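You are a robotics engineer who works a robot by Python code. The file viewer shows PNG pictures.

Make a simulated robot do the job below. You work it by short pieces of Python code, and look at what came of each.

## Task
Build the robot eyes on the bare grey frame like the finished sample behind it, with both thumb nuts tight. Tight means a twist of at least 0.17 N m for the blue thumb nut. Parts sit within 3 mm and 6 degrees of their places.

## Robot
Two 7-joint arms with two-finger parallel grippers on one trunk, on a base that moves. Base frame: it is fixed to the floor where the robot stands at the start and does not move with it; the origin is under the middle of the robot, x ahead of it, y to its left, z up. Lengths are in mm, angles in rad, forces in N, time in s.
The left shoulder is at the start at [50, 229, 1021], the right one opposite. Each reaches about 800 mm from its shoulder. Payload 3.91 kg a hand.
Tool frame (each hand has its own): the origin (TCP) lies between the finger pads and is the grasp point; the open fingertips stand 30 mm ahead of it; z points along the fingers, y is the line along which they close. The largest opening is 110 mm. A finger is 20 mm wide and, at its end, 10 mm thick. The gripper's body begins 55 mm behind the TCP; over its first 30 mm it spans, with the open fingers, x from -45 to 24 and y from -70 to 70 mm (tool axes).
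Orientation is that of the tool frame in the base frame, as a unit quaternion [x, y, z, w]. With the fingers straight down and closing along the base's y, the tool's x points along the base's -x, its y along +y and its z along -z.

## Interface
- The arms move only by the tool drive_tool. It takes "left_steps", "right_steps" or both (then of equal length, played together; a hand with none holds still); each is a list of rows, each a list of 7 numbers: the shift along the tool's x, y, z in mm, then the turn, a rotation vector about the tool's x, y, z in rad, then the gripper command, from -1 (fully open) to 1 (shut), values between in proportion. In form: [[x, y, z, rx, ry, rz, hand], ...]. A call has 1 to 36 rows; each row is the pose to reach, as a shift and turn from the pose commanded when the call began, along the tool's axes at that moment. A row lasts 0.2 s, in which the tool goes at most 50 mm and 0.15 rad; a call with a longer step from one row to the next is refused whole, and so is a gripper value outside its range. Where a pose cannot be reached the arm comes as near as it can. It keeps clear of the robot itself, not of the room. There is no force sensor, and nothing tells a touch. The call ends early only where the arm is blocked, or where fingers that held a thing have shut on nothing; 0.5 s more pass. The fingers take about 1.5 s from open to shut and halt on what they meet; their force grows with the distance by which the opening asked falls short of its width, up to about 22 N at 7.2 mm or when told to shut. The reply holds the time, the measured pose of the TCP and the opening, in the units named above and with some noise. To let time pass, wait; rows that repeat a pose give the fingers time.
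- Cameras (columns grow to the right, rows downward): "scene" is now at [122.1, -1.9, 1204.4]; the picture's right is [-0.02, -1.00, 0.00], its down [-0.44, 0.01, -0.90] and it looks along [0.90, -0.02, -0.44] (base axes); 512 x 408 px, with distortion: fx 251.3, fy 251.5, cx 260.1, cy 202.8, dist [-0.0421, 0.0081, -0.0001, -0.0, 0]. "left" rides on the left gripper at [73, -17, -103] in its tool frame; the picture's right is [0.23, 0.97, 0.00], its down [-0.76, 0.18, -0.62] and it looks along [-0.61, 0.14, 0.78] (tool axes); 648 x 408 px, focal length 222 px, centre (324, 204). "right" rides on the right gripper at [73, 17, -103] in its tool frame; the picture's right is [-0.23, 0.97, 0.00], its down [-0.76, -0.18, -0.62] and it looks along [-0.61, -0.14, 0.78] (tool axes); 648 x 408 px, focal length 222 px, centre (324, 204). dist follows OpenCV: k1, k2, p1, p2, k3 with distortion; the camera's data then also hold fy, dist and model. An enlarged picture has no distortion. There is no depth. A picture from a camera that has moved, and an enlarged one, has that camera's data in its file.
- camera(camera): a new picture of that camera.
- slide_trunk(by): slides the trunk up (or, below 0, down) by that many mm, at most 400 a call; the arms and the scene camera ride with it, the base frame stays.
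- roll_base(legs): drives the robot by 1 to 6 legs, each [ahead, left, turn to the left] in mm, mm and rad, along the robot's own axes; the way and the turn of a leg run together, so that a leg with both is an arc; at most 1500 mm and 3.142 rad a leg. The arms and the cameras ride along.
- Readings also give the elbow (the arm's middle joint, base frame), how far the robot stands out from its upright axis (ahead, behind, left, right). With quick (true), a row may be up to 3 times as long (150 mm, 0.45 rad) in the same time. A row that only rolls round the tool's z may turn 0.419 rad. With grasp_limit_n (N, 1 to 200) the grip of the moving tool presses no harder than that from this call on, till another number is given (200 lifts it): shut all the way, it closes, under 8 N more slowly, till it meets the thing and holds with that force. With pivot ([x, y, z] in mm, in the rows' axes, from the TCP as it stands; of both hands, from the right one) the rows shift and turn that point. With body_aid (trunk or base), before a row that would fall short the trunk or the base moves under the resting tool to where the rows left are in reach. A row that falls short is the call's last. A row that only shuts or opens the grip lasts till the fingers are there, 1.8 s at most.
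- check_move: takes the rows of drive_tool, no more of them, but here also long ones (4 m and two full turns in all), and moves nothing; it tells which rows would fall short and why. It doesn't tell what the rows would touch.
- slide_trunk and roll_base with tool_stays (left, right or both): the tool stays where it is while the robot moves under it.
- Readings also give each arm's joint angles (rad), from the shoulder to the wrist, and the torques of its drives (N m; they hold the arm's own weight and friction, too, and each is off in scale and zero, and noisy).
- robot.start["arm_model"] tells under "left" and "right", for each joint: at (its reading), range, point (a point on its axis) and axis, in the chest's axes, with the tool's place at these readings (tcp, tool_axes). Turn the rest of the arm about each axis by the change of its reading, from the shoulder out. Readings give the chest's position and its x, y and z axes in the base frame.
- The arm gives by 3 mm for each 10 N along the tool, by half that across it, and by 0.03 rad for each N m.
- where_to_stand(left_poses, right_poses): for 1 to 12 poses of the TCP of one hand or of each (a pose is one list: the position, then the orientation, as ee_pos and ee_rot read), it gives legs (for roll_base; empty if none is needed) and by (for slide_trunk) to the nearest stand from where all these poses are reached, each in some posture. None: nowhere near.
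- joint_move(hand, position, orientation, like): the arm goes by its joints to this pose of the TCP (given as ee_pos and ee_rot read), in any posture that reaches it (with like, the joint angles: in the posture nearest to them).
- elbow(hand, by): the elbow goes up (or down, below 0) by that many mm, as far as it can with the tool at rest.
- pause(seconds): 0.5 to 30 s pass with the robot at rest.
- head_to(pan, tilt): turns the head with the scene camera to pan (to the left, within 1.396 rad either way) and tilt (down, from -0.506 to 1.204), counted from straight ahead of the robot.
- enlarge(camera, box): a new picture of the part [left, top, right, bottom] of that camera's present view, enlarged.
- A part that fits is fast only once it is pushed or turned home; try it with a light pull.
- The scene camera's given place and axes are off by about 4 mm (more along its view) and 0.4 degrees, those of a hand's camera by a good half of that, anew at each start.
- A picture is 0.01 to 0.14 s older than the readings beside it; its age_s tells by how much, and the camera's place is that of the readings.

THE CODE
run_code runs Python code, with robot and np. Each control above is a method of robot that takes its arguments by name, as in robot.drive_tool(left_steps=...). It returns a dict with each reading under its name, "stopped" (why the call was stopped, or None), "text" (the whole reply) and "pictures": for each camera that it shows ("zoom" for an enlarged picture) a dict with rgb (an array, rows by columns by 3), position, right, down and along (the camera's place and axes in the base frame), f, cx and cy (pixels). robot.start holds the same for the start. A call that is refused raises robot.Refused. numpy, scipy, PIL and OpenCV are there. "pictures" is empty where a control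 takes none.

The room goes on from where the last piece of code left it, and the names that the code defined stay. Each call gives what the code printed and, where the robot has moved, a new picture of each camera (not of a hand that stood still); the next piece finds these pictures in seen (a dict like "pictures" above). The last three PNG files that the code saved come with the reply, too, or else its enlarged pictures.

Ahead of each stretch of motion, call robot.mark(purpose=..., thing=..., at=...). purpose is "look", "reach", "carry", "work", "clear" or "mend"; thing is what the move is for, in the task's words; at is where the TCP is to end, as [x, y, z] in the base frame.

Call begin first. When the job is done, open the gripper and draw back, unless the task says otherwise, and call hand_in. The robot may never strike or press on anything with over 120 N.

Request:
begin()

```text
The code runs in /workdir/runs/start0.
t: 0.0
left_ee_pos: [399.6, 116.7, 1068.3]
left_ee_rot: [0.0, 1.0, 0.0, 0.0]
left_grip_width: 110.0
left_joint angles: [1.998, 0.55, -1.351, 1.681, -1.131, 1.948, -1.881]
left_joint torques: [12.36, 0.13, 4.99, -2.34, 0.02, -0.02, 0.23]
left_elbow: [297.8, 376.3, 1140.5]
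right_ee_pos: [346.3, -231.0, 1064.9]
right_ee_rot: [0.0, 1.0, 0.001, 0.0]
right_grip_width: 109.9
right_joint angles: [2.065, 0.942, -1.354, 1.939, -1.033, 2.011, -1.988]
right_joint torques: [9.48, -2.85, 5.01, -1.52, 0.12, 0.02, -0.05]
right_elbow: [220.5, -467.3, 1117.7]
trunk travel left (down, up): [-241.0, 262.0]
robot x, y, heading: [1.7, -0.7, -0.001]
stands out: [445.0, 295.0, 440.0, 534.0]
chest position: [-0.1, 0.4, 1020.7]
chest axes: [[1.0, 0.0, 0.0], [0.0, 1.0, 0.0], [0.0, 0.0, 1.0]]
head pan, tilt: [-0.019, 0.459]
at 0 s; pictures: scene, right, left
```

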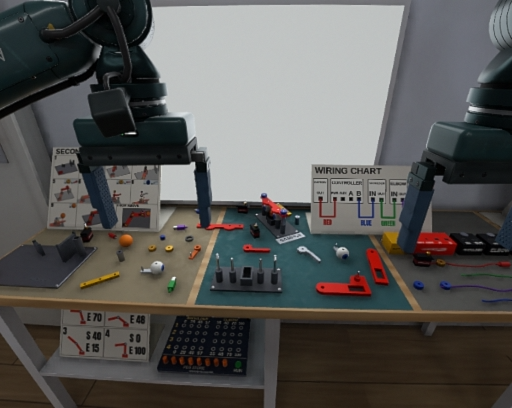

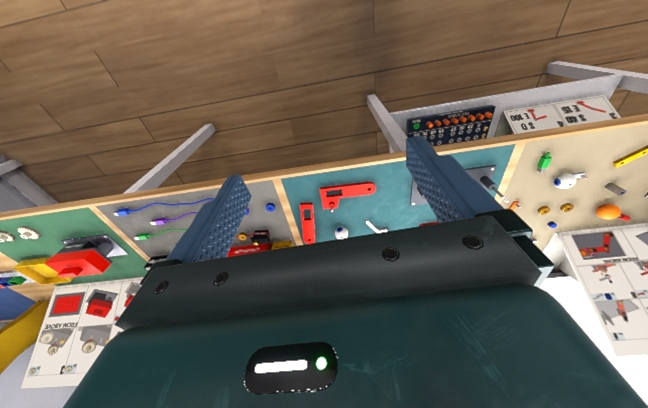

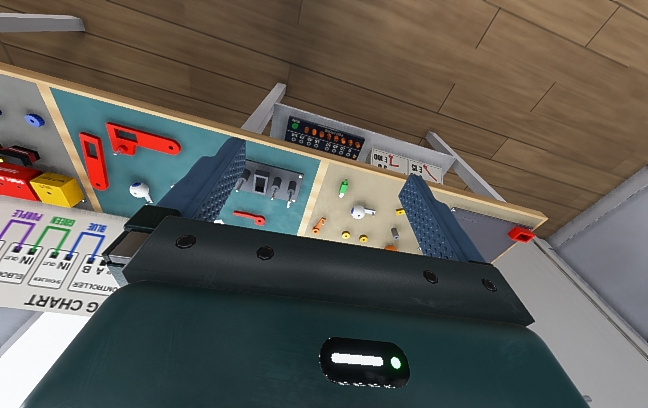

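```python
print(robot.start.keys())
for k,v in robot.start.items():
    if k not in ('pictures','text'): print(k,v)
from PIL import Image
def save(r,name,key='zoom'):
    p=r['pictures'][key]
    Image.fromarray(p['rgb']).save(name)
    return p
p1=save(robot.enlarge(camera='scene',box=[190,180,420,320]),'a.png')
print({k:v for k,v in p1.items() if k!='rgb'},p1['rgb'].shape)
p2=save(robot.enlarge(camera='scene',box=[235,185,320,253]),'b.png')
p3=save(robot.enlarge(camera='scene',box=[205,236,290,304]),'c.png')
```

```text
dict_keys(['stopped', 'text', 't', 'left_ee_pos', 'left_ee_rot', 'left_grip_width', 'left_joint angles', 'left_joint torques', 'left_elbow', 'right_ee_pos', 'right_ee_rot', 'right_grip_width', 'right_joint angles', 'right_joint torques', 'right_elbow', 'trunk travel left (down, up)', 'robot x, y, heading', 'stands out', 'chest position', 'chest axes', 'head pan, tilt', 'pictures', 'arm_model'])
stopped None
t 0.0
left_ee_pos [399.6, 116.7, 1068.3]
left_ee_rot [0.0, 1.0, 0.0, 0.0]
left_grip_width 110.0
left_joint angles [1.998, 0.55, -1.351, 1.681, -1.131, 1.948, -1.881]
left_joint torques [12.36, 0.13, 4.99, -2.34, 0.02, -0.02, 0.23]
left_elbow [297.8, 376.3, 1140.5]
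right_ee_pos [346.3, -231.0, 1064.9]
right_ee_rot [0.0, 1.0, 0.001, 0.0]
right_grip_width 109.9
right_joint angles [2.065, 0.942, -1.354, 1.939, -1.033, 2.011, -1.988]
right_joint torques [9.48, -2.85, 5.01, -1.52, 0.12, 0.02, -0.05]
right_elbow [220.5, -467.3, 1117.7]
trunk travel left (down, up) [-241.0, 262.0]
robot x, y, heading [1.7, -0.7, -0.001]
stands out [445.0, 295.0, 440.0, 534.0]
chest position [-0.1, 0.4, 1020.7]
chest axes [[1.0, 0.0, 0.0], [0.0, 1.0, 0.0], [0.0, 0.0, 1.0]]
head pan, tilt [-0.019, 0.459]
arm_model {'left': {'at': [1.99875, 0.54995, -1.35019, 1.68145, -1.13028, 1.94814, -1.88129], 'range': [[-1.15192, 2.96706], [-0.40143, 2.56563], [-2.56563, 2.56563], [0.03491, 2.51327], [-2.86234, 2.86234], [-2.00713, 2.00713], [-3.00197, 3.00197]], 'point': [[50.0, 164.6, 0.0], [50.0, 229.0, 0.0], [122.1, 277.6, 32.9], [297.9, 374.4, 117.9], [341.5, 298.0, 161.3], [399.7, 117.6, 236.6], [399.8, 117.6, 181.6]], 'axis': [[0.0, -1.0, 0.0], [-0.415, 0.0, 0.9098], [-0.7756, -0.5227, -0.3538], [0.509, -0.1865, -0.8403], [-0.2853, 0.8845, -0.3691], [0.9516, 0.3072, 0.0007], [-0.0009, 0.0004, 1.0]], 'slides': [False, False, False, False, False, False, False], 'tcp': [399.9, 117.5, 46.6], 'tool_axes': [[-1.0, -0.0017, -0.0009], [-0.0017, 1.0, -0.0004], [0.0009, -0.0004, -1.0]]}, 'right': {'at': [2.0656, 0.94195, -1.3549, 1.93924, -1.03306, 2.00992, -1.9888], 'range': [[-1.15192, 2.96706], [-0.40143, 2.56563], [-2.56563, 2.56563], [0.03491, 2.51327], [-2.86234, 2.86234], [-2.00713, 2.00713], [-3.00197, 3.00197]], 'point': [[50.0, -164.6, 0.0], [50.0, -229.0, 0.0], [98.1, -304.2, 26.0], [222.3, -468.2, 97.8], [271.5, -399.8, 147.9], [346.5, -231.0, 234.7], [346.5, -231.0, 179.7]], 'axis': [[0.0, -1.0, 0.0], [0.4748, 0.0, -0.8801], [0.5176, -0.8087, 0.2793], [-0.6163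, -0.126, 0.7774], [0.3673, 0.8272, 0.4252], [-0.914, 0.4058, 0.0], [0.0, 0.0001, -1.0]], 'slides': [False, False, False, False, False, False, False], 'tcp': [346.5, -231.0, 44.7], 'tool_axes': [[-1.0, -0.0001, 0.0], [-0.0001, 1.0, 0.0001], [0.0, 0.0001, -1.0]]}}
{'position': array([ 122.1,   -1.9, 1204.4]), 'right': array([-0.0198, -0.9998,  0.    ]), 'down': array([-0.4429,  0.0088, -0.8965]), 'along': array([ 0.8964, -0.0178, -0.443 ]), 'f': 547.9, 'cx': 154.6, 'cy': 99.0, 'age_s': 0.095} (410, 512, 3)
at 0 s; pictures: a.png, b.png, c.png
```

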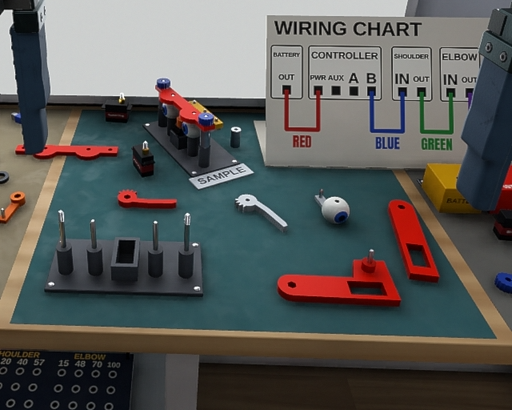

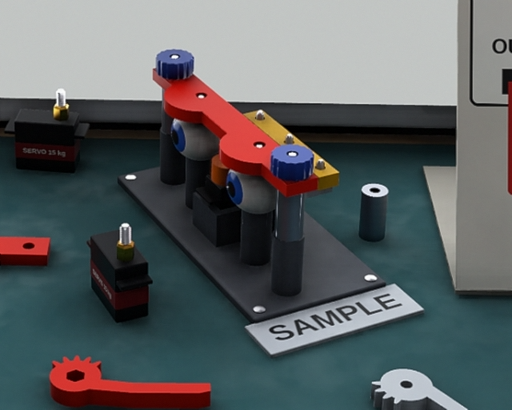

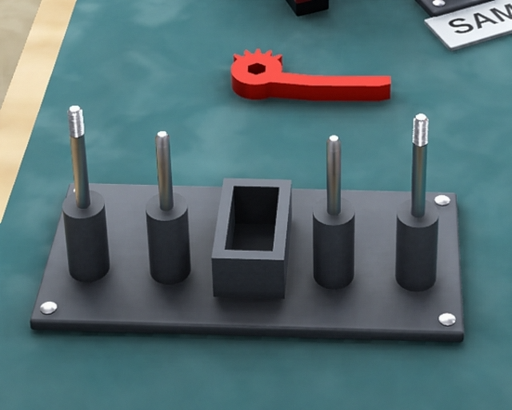

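```python
def Z(box,name,cam='scene',up=2):
    r=robot.enlarge(camera=cam,box=list(box))
    p=r['pictures']['zoom']
    im=Image.fromarray(p['rgb'])
    if up!=1: im=im.resize((im.width*up,im.height*up),Image.LANCZOS)
    im.save(name)
    return p
pa=Z([60,195,210,315],'a.png')
pb=Z([40,140,170,240],'b.png')
pc=Z([380,210,512,315],'c.png')
```

```text
at 0 s; pictures: a.png, b.png, c.png
```

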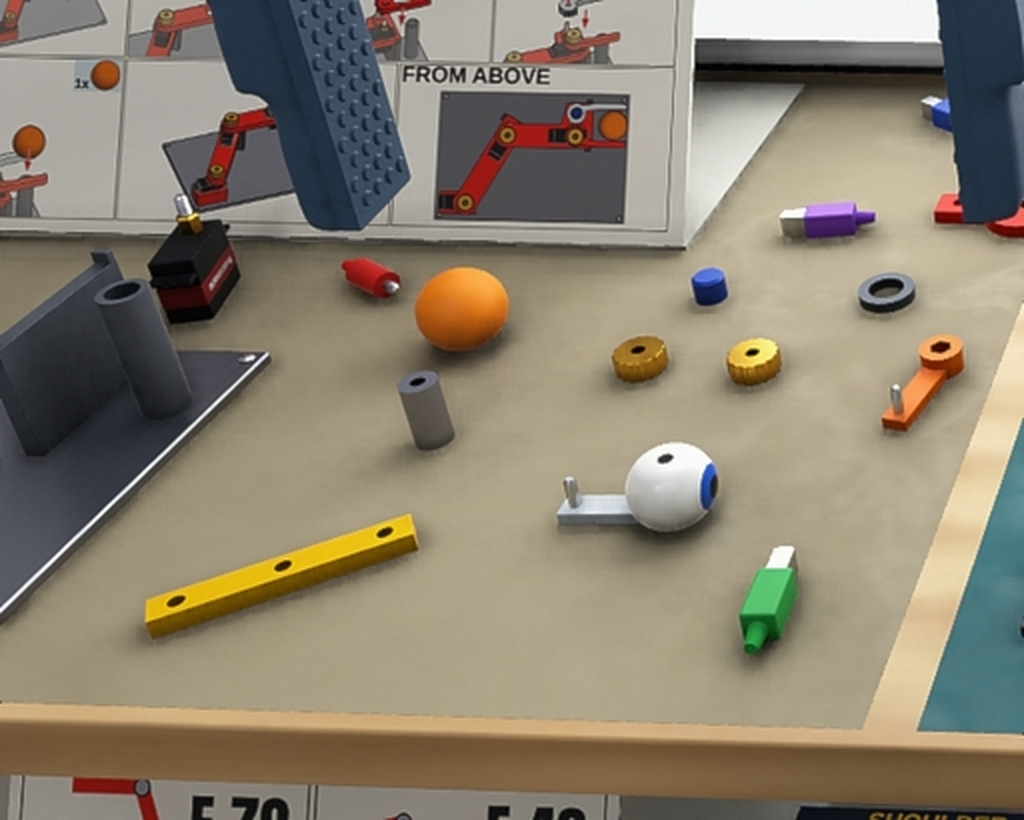

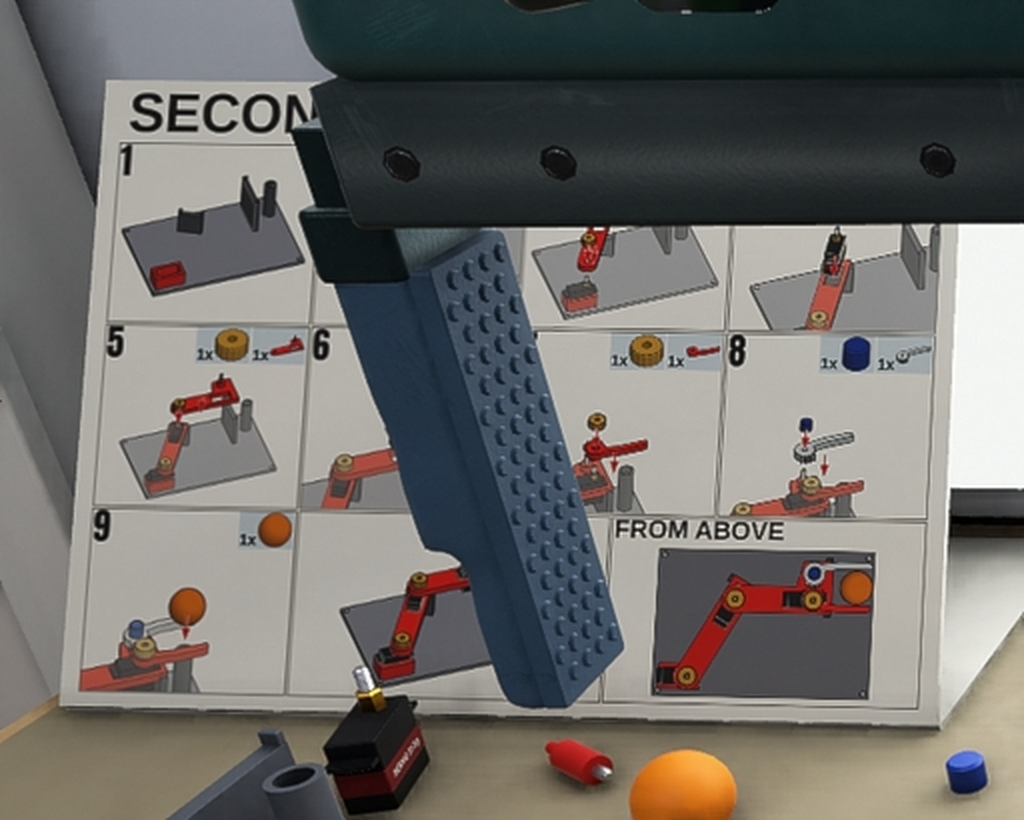

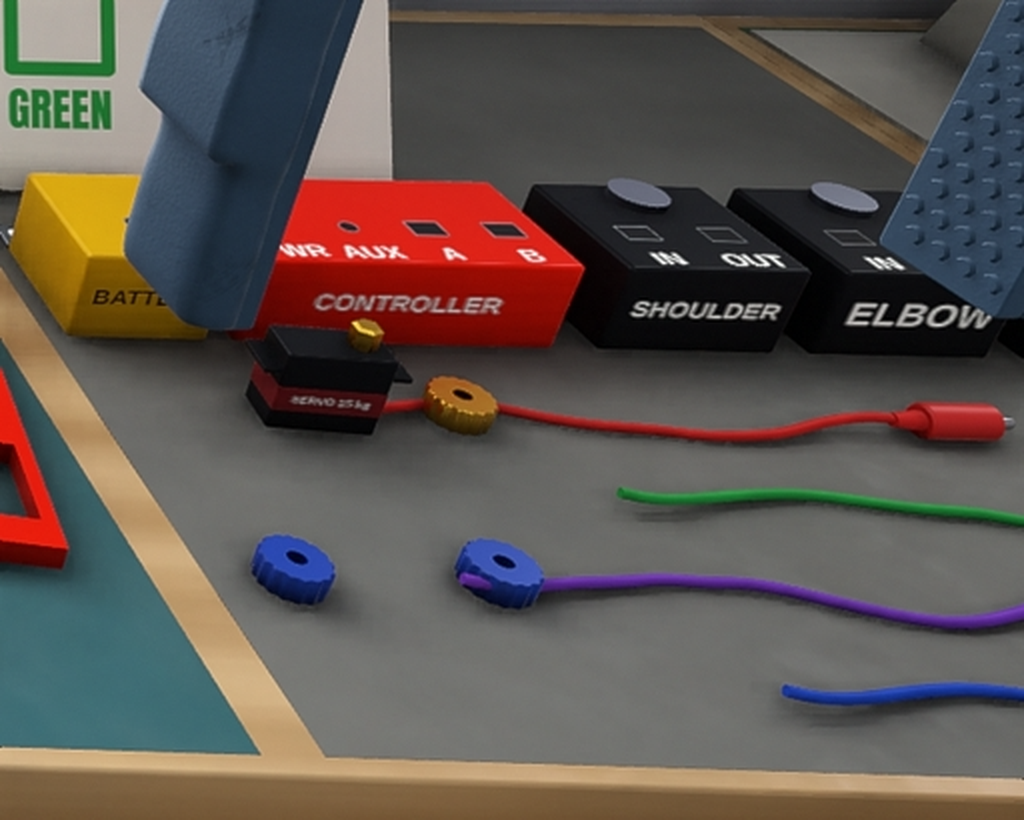

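```python
pa=Z([250,187,310,235],'a.png')
pb=Z([200,120,340,240],'b.png',cam='left')
pc=Z([220,160,400,260],'c.png',cam='right')
for p in (pa,pb,pc): print({k:v for k,v in p.items() if k!='rgb'},p['rgb'].shape)
for k,p in robot.start['pictures'].items(): print(k,{k:v for k,v in p.items() if k!='rgb'})
```

```text
{'position': array([ 122.1,   -1.9, 1204.4]), 'right': array([-0.0198, -0.9998,  0.    ]), 'down': array([-0.4429,  0.0088, -0.8965]), 'along': array([ 0.8964, -0.0178, -0.443 ]), 'f': 2139.2, 'cx': 86.2, 'cy': 134.9, 'age_s': 0.095} (410, 512, 3)
{'position': array([ 326.4,  101.6, 1170.1]), 'right': array([-2.289e-01,  9.735e-01,  4.000e-04]), 'down': array([0.7604, 0.1786, 0.6244]), 'along': array([ 0.6078,  0.1432, -0.7811]), 'f': 754.1, 'cx': 507.6, 'cy': 285.6, 'age_s': 0.096} (408, 648, 3)
{'position': array([ 271.9, -214.1, 1167.9]), 'right': array([2.286e-01, 9.736e-01, 7.000e-04]), 'down': array([ 0.7608, -0.179 ,  0.6237]), 'along': array([ 0.6073, -0.1421, -0.7817]), 'f': 798.4, 'cx': 374.4, 'cy': 182.4, 'age_s': 0.072} (408, 648, 3)
scene {'position': array([ 122.1,   -1.9, 1204.4]), 'right': array([-0.0198, -0.9998,  0.    ]), 'down': array([-0.4429,  0.0088, -0.8965]), 'along': array([ 0.8964, -0.0178, -0.443 ]), 'f': 251.3, 'cx': 260.1, 'cy': 202.8, 'fy': 251.5, 'dist': array([-0.0421,  0.0081, -0.0001, -0.    ,  0.    ]), 'model': 'radial', 'age_s': 0.095}
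right {'position': array([ 271.9, -214.1, 1167.9]), 'right': array([2.286e-01, 9.736e-01, 7.000e-04]), 'down': array([ 0.7608, -0.179 ,  0.6237]), 'along': array([ 0.6073, -0.1421, -0.7817]), 'f': 221.8, 'cx': 324.0, 'cy': 204.0, 'age_s': 0.072}
left {'position': array([ 326.4,  101.6, 1170.1]), 'right': array([-2.289e-01,  9.735e-01,  4.000e-04]), 'down': array([0.7604, 0.1786, 0.6244]), 'along': array([ 0.6078,  0.1432, -0.7811]), 'f': 221.8, 'cx': 324.0, 'cy': 204.0, 'age_s': 0.096}
at 0 s; pictures: a.png, b.png, c.png
```

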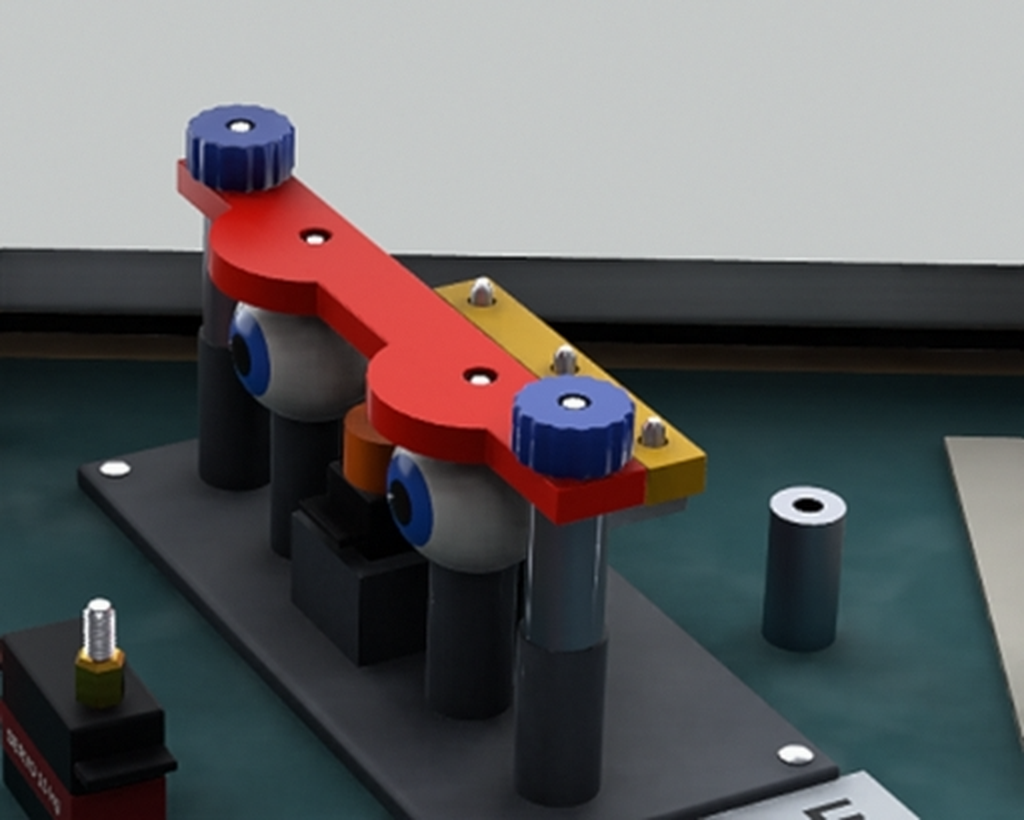

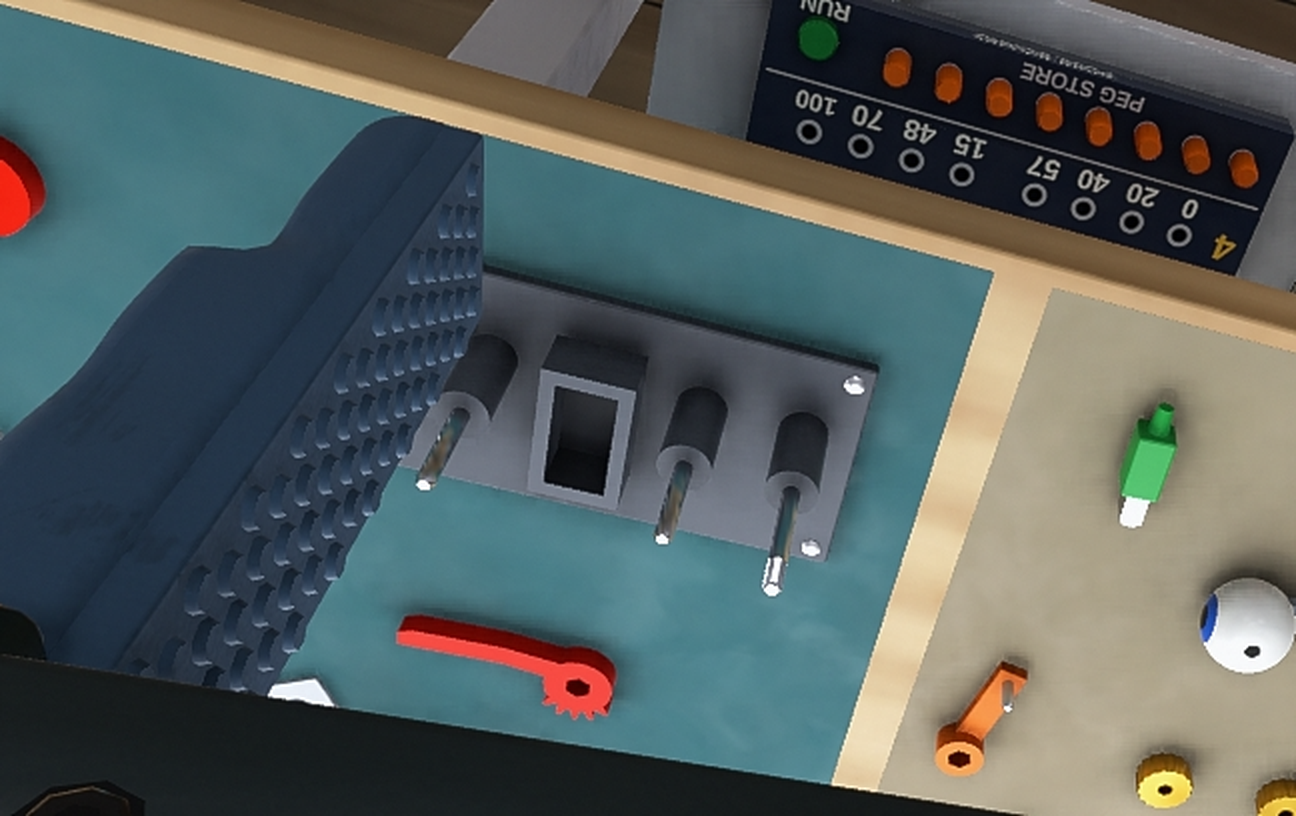

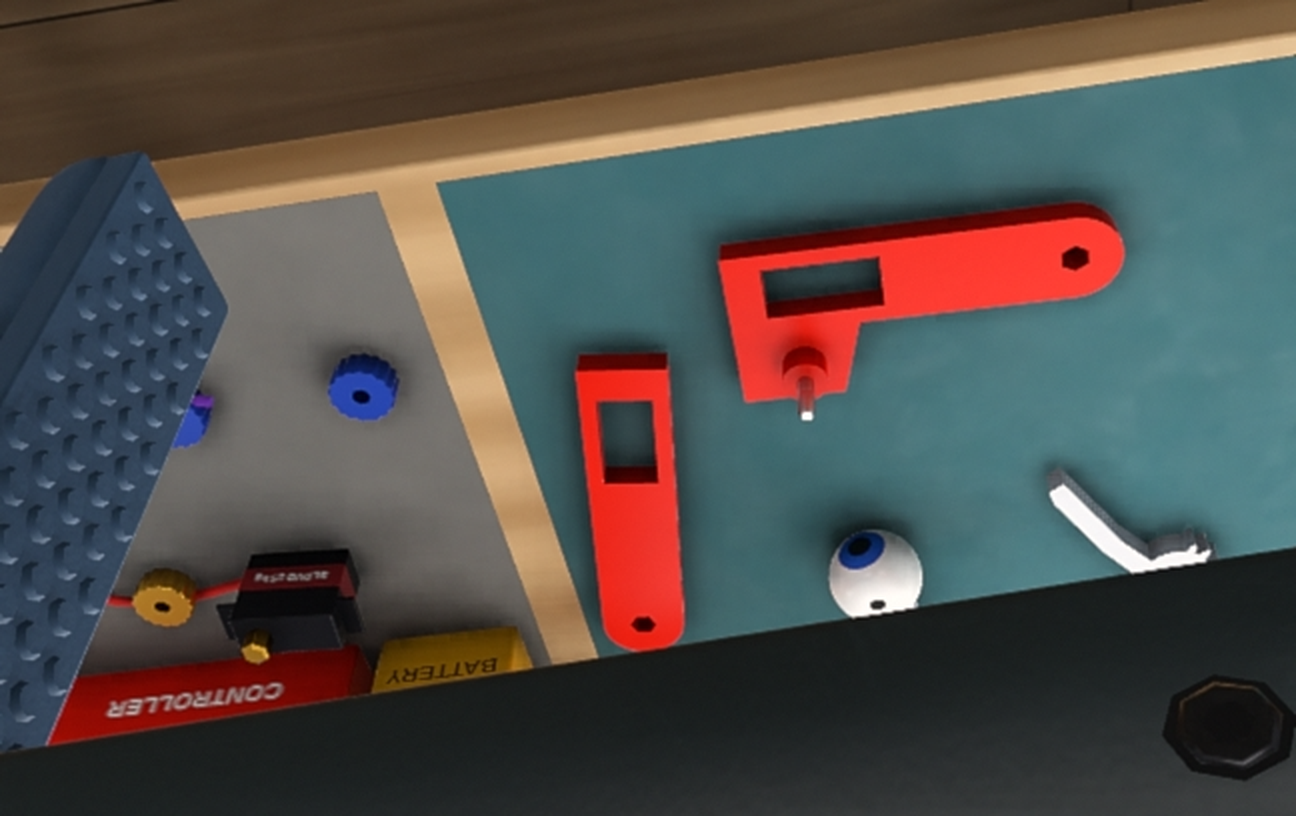

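```python
import cv2
from scipy.spatial.transform import Rotation as Rot
from scipy.optimize import least_squares
np.set_printoptions(precision=2,suppress=True,linewidth=160)
def Z(box,name,cam='scene',up=2):
    r=robot.enlarge(camera=cam,box=[float(b) for b in box])
    p=dict(r['pictures']['zoom']); p['up']=up; p['r']={k:v for k,v in r.items() if k not in('pictures','text')}
    im=Image.fromarray(p['rgb'])
    if up!=1: im=im.resize((im.width*up,im.height*up),Image.LANCZOS)
    if name: im.save(name)
    p['im']=np.array(im)
    return p
def ray(p,u,v):
    up=p.get('up',1); u=u/up; v=v/up
    x=(u-p['cx'])/p['f']; y=(v-p['cy'])/p.get('fy',p['f'])
    if 'dist' in p:
        x,y=cv2.undistortPoints(np.array([[[x,y]]],float),np.eye(3),np.array(p['dist']))[0,0]
    d=np.array(p['along'])+x*np.array(p['right'])+y*np.array(p['down'])
    return np.array(p['position'],float),d/np.linalg.norm(d)
def proj(p,X):
    d=np.array(X,float)-p['position']
    z=d@p['along']; x=d@p['right']/z; y=d@p['down']/z
    if 'dist' in p:
        r2=x*x+y*y; k=1+p['dist'][0]*r2+p['dist'][1]*r2*r2; x=x*k; y=y*k
    return np.stack([x*p['f']+p['cx'],y*p.get('fy',p['f'])+p['cy']],-1)*p.get('up',1)
def onz(p,u,v,z):
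    o,d=ray(p,u,v); return o+d*(z-o[2])/d[2]
def tri(*obs):
    A=np.zeros((3,3));b=np.zeros(3);rs=[ray(*o) for o in obs]
    for o,d in rs:
        M=np.eye(3)-np.outer(d,d);A+=M;b+=M@o
    X=np.linalg.solve(A,b)
    return X,[round(float(np.linalg.norm(np.cross(X-o,d))),2) for o,d in rs]
s_samp=Z([250,187,310,235],None)
s_fr=Z([205,238,290,306],'a.png')
l_fr=Z([225,155,315,212],'b.png',cam='left')
l_parts=Z([305,170,425,246],'c.png',cam='left')
print(s_fr['r'])
```

```text
{'stopped': None, '5.95 times; it has an f, cx and cy of its own': ''}
at 0 s; pictures: a.png, b.png, c.png
```

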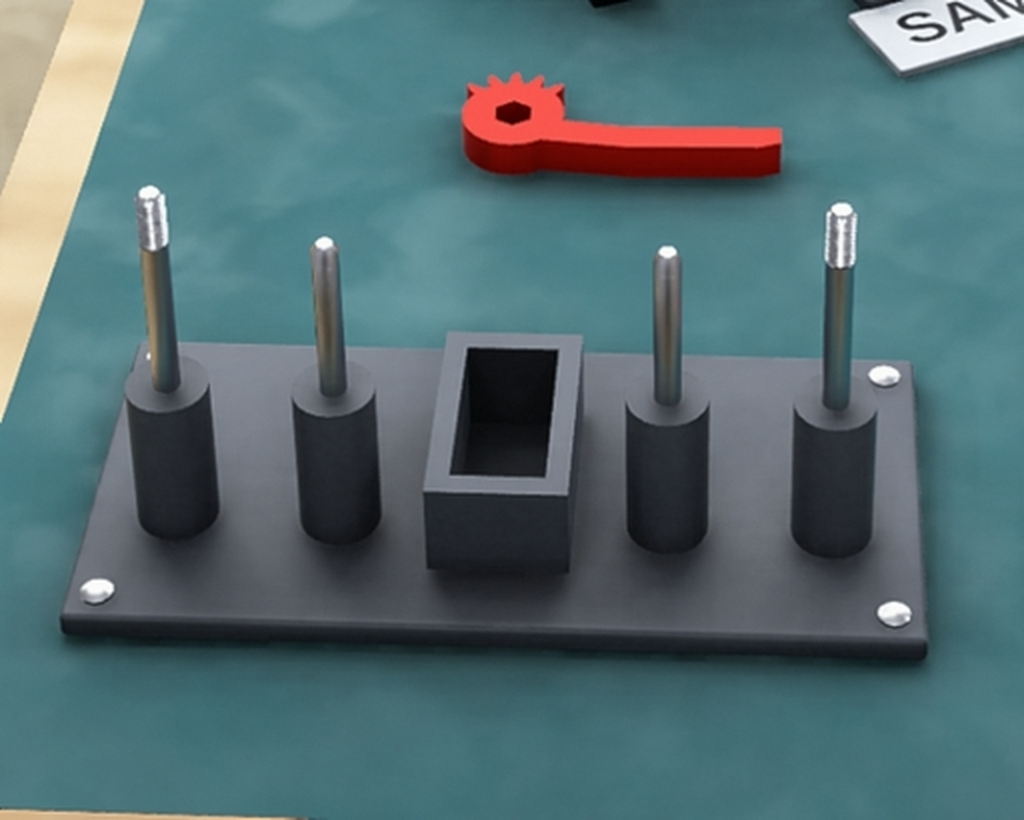

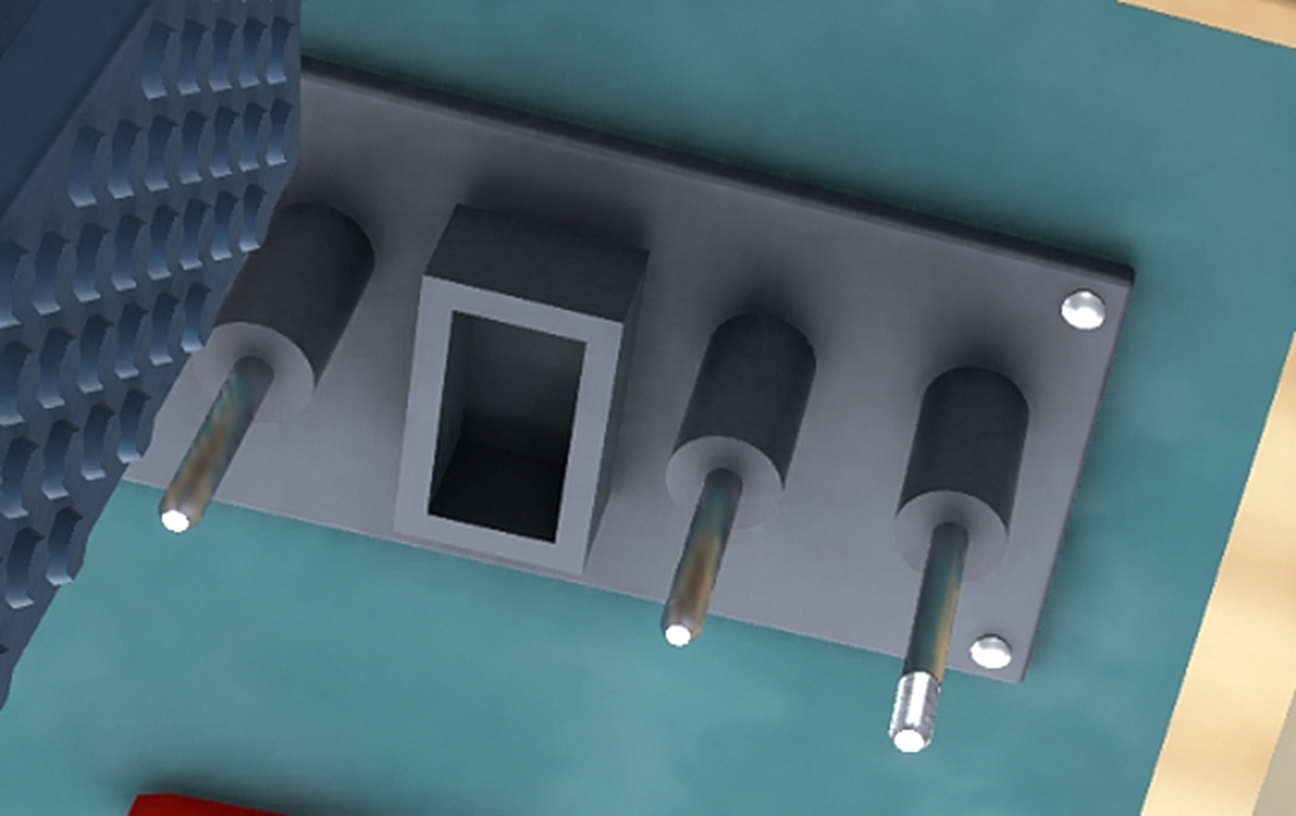

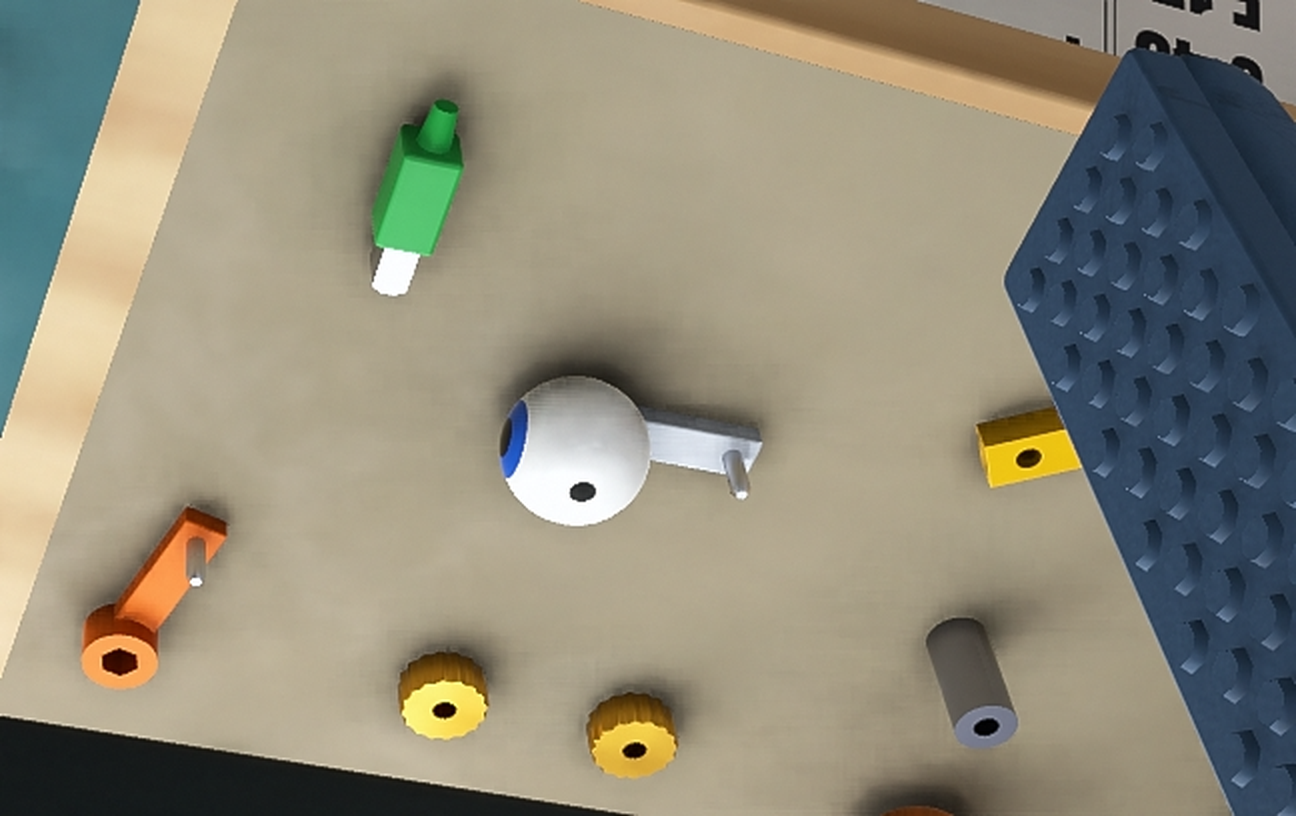

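```python
pairs={'pinLL_top':((149,191),(909,740)),'pinL_top':((324,242),(678,635)),'pinR_top':((667,251),(176,520)),
'screwNL':((97,590),(1083,310)),
'pk_out_NL':((423,491),(622,323)),'pk_out_NR':((568,496),(424,275)),'pk_out_FL':((448,332),(582,573)),'pk_out_FR':((584,336),(394,532)),
'pk_in_NL':((450,474),(586,343)),'pk_in_NR':((545,477),(454,311)),'pk_in_FL':((467,347),(555,543)),'pk_in_FR':((558,350),(428,514)),
'plateNL':((62,615),(1133,283)),'plateFL':((140,343),(1023,682))}
for k,(a,b) in pairs.items(): print(k,*tri((s_fr,*a),(l_fr,*b)))
s_left=Z([100,235,205,300],'a.png')
s_right=Z([400,240,470,296],'b.png')
r_right=Z([232,190,300,250],'c.png',cam='right')
```

```text
pinLL_top [629.53  96.03 811.75] [0.24, 0.24]
pinL_top [628.68  60.04 798.42] [0.28, 0.28]
pinR_top [625.34 -12.34 797.33] [0.52, 0.52]
screwNL [607.15 110.78 722.63] [0.03, 0.03]
pk_out_NL [612.88  40.15 743.83] [0.17, 0.17]
pk_out_NR [612.3    9.11 742.25] [0.32, 0.32]
pk_out_FL [663.6   37.2  743.97] [0.4, 0.4]
pk_out_FR [663.86   5.96 741.97] [0.47, 0.47]
pk_in_NL [618.37  34.71 743.3 ] [0.3, 0.3]
pk_in_NR [617.35  14.11 743.  ] [0.3, 0.3]
pk_in_FL [658.11  32.55 744.26] [0.32, 0.32]
pk_in_FR [657.52  11.76 743.54] [0.32, 0.32]
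plateNL [601.12 117.7  721.41] [0.23, 0.23]
plateFL [687.67 112.86 721.54] [0.27, 0.27]
at 0 s; pictures: a.png, b.png, c.png
```

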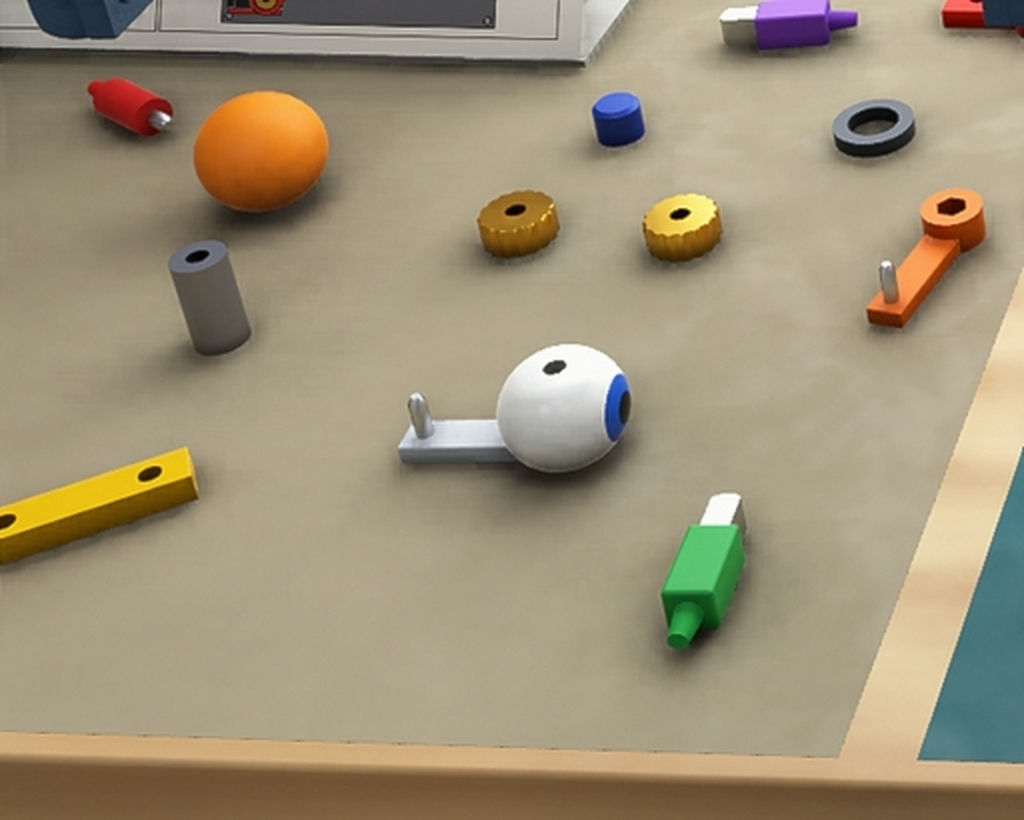

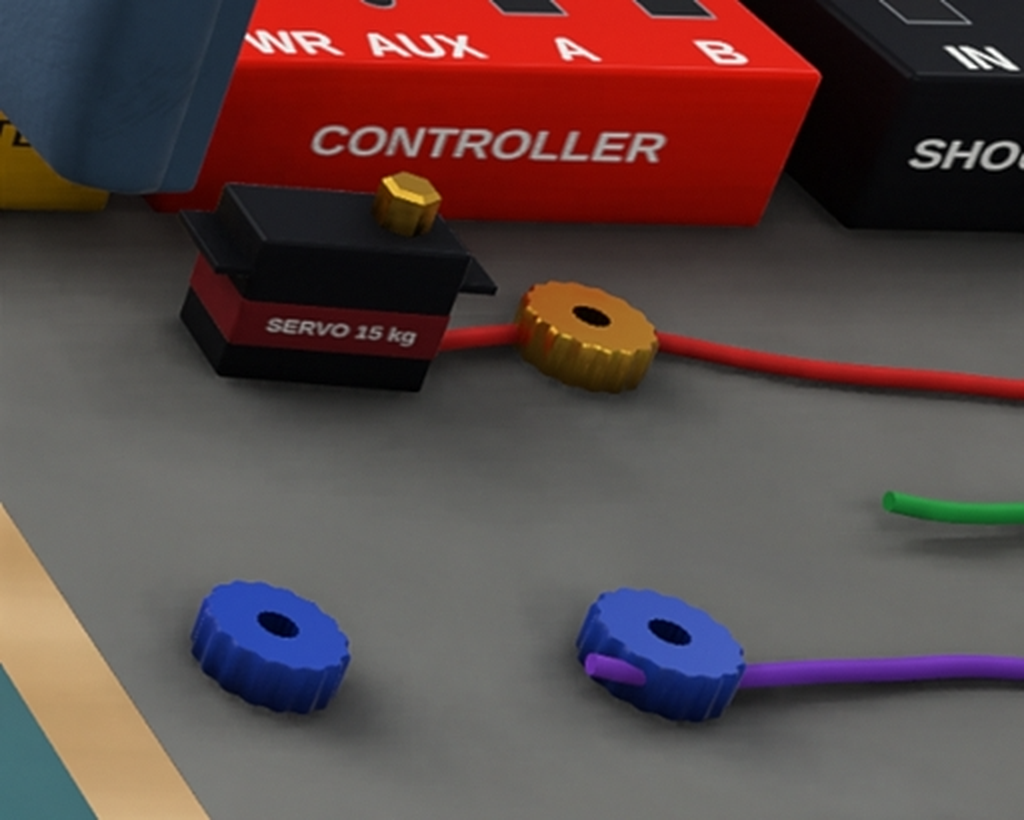

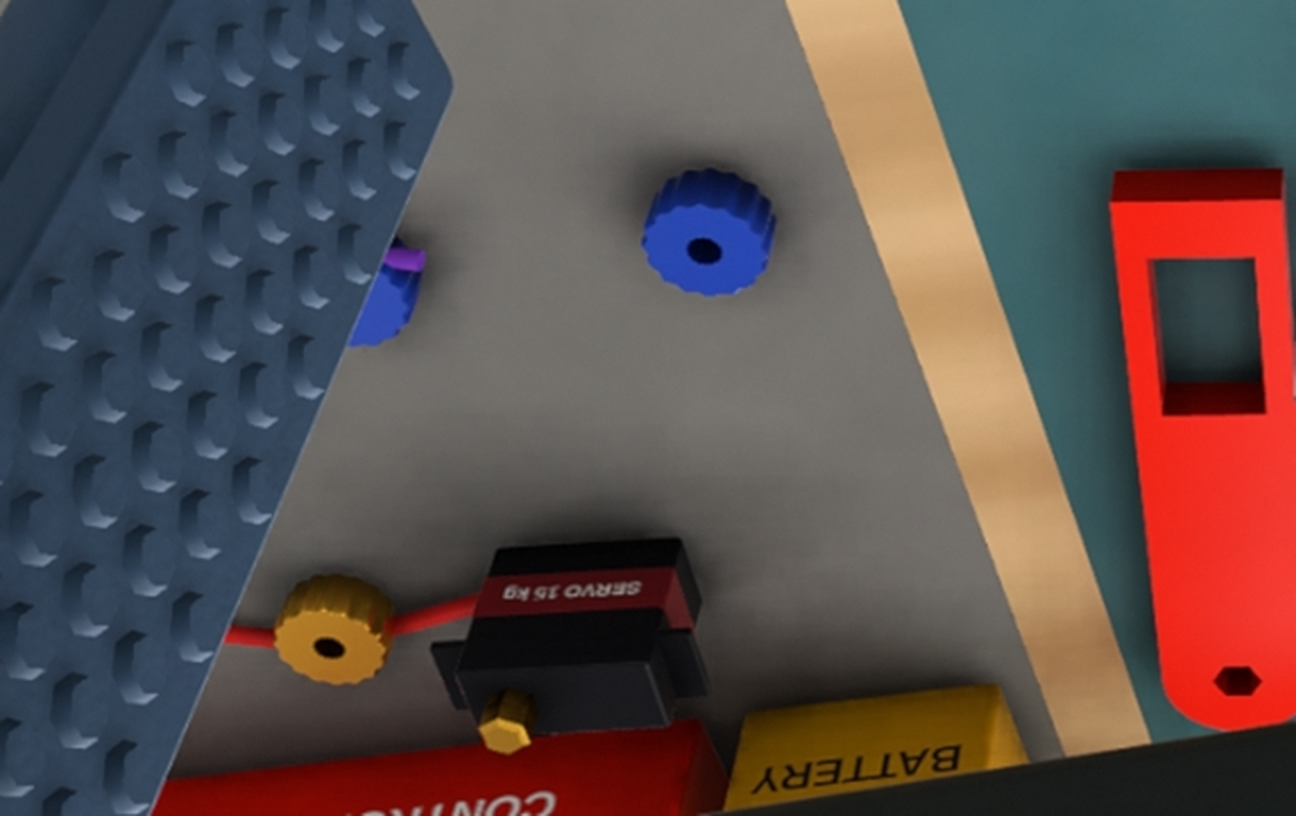

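```python
pairs={'horn_hex':((952,206),(120,662)),'horn_pin':((886,264),(196,581)),'eye_hole':((555,367),(583,491)),'eye_pin':((415,396),(741,494)),
'spacer_top':((198,256),(986,727)),'link_h':((150,473),(1028,458)),'brass1':((680,214),(444,710)),'brass2':((515,210),(634,750))}
for k,(a,b) in pairs.items(): print(k,*tri((s_left,*a),(l_parts,*b)))
pairs={'nut1':((277,624),(704,250)),'servo_shaft':((410,188),(505,735)),'brass3':((591,316),(329,648)),'servo_bNL':((219,376),(681,539)),'servo_bNR':((419,390),(497,548)),'servo_tNL':((263,241),(648,662)),'servo_tNR':((471,255),(455,671))}
for k,(a,b) in pairs.items(): print(k,*tri((s_right,*a),(r_right,*b)))
print('mat corner',onz(s_left,918,760,716),onz(s_left,838,757,716))
s_brow=Z([180,200,260,264],'a.png')
s_eye2=Z([315,228,375,276],'b.png')
s_link=Z([70,255,130,303],'c.png')
```

```text
horn_hex [770.54 182.4  730.97] [0.15, 0.15]
horn_pin [729.81 193.7  738.89] [0.12, 0.12]
eye_hole [671.31 274.56 748.28] [0.43, 0.43]
eye_pin [671.98 316.94 737.74] [0.81, 0.81]
spacer_top [723.18 401.41 750.23] [0.82, 0.82]
link_h [654.37 387.73 725.67] [0.92, 0.92]
brass1 [768.03 270.77 731.17] [0.42, 0.42]
brass2 [770.92 325.54 731.5 ] [0.69, 0.69]
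nut1 [ 604.07 -435.66  720.09] [2.28, 2.28]
servo_shaft [ 693.02 -508.35  752.75] [2.55, 2.55]
brass3 [ 691.82 -557.4   719.09] [2.59, 2.59]
servo_bNL [ 688.26 -477.44  707.37] [2.16, 2.16]
servo_bNR [ 680.2  -515.5   709.52] [2.58, 2.58]
servo_tNL [ 689.02 -477.52  742.57] [2.46, 2.46]
servo_tNR [ 679.7  -515.07  745.62] [2.74, 2.74]
mat corner [556.21 148.92 716.  ] [557.56 169.46 716.  ]
at 0 s; pictures: a.png, b.png, c.png
```

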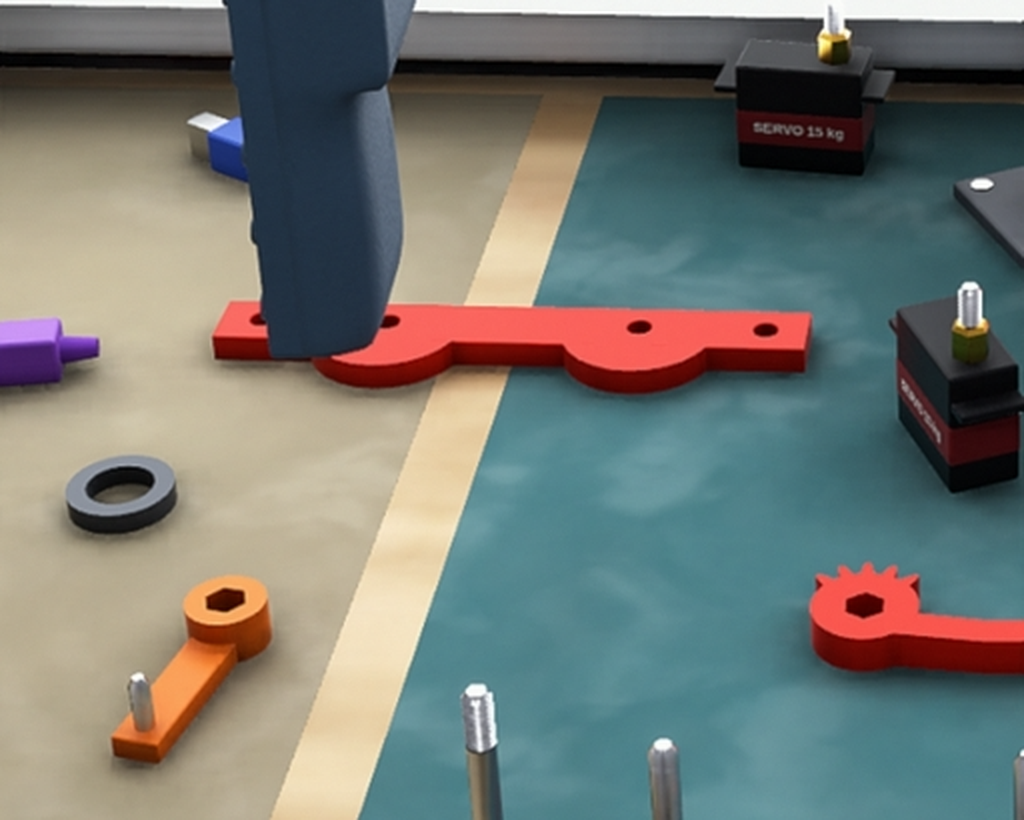

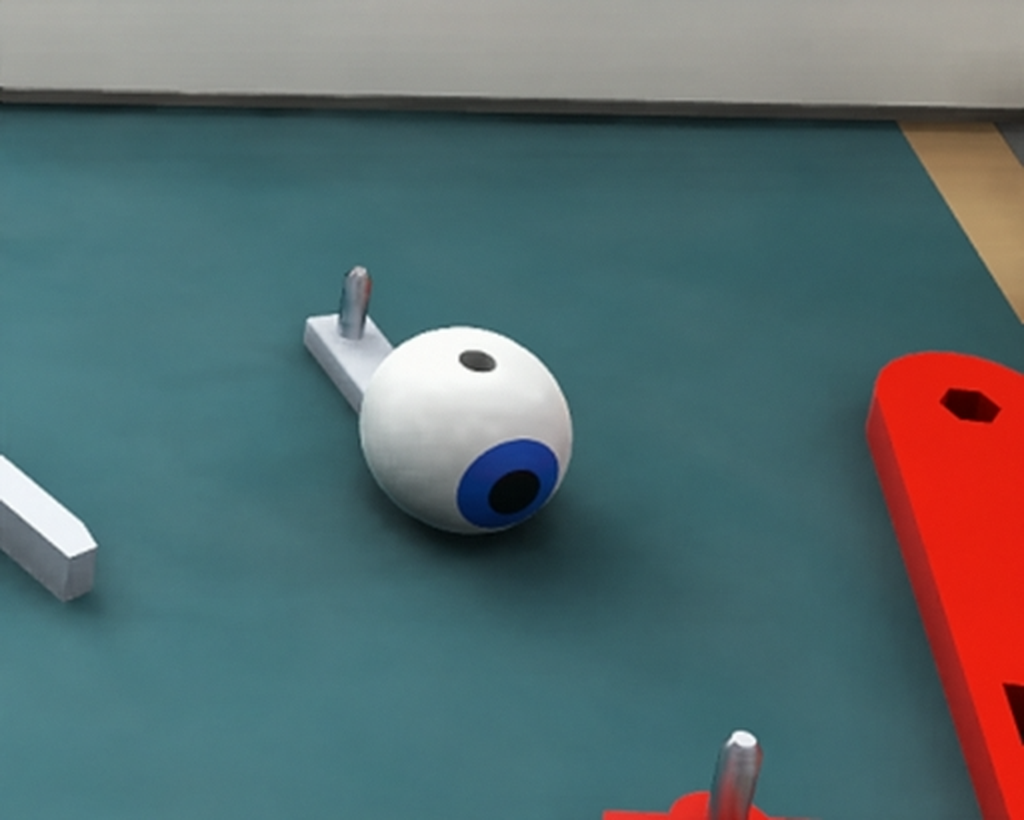

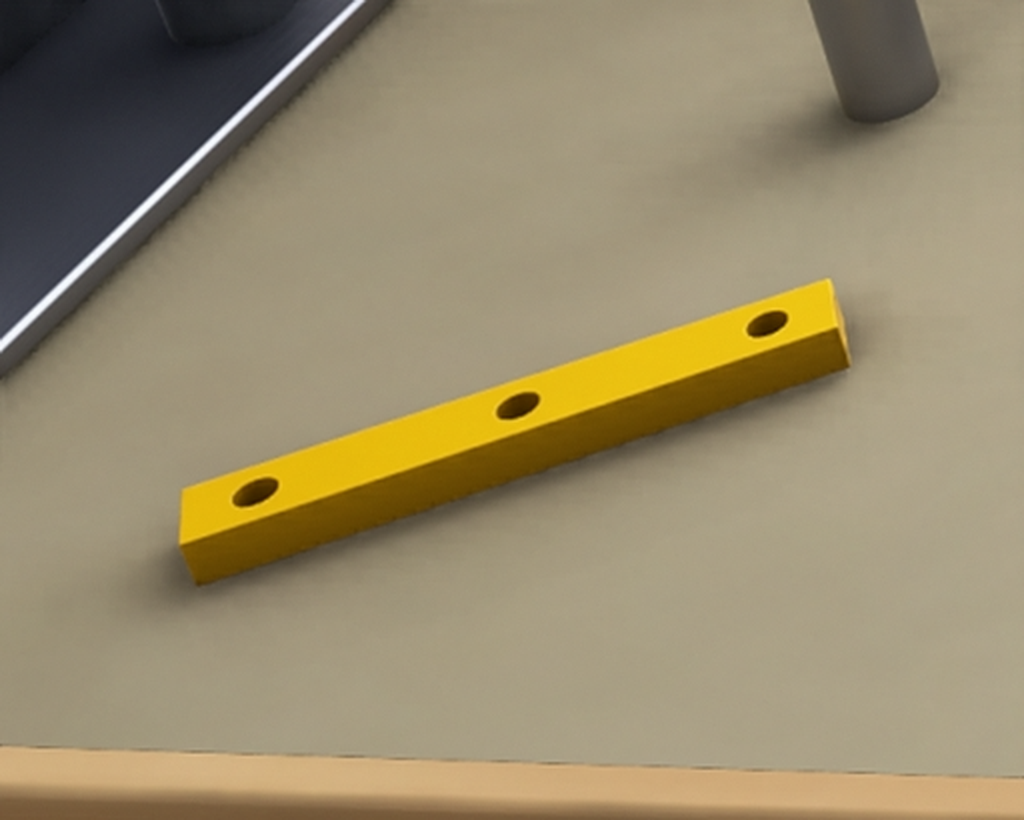

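```python
s_lf=Z([70,130,220,250],'a.png')
l_f1=Z([140,125,290,225],'b.png',cam='left')
l_f2=Z([370,165,520,265],'c.png',cam='left')
r=robot.camera(camera='left'); print(r['text']); print({k:v for k,v in r['pictures']['left'].items() if k!='rgb'})
```

```text
taken
{'position': array([ 326.4,  101.6, 1170.1]), 'right': array([-0.23,  0.97,  0.  ]), 'down': array([0.76, 0.18, 0.62]), 'along': array([ 0.61,  0.14, -0.78]), 'f': 221.8, 'cx': 324.0, 'cy': 204.0, 'age_s': 0.096}
at 0 s; pictures: a.png, b.png, c.png
```

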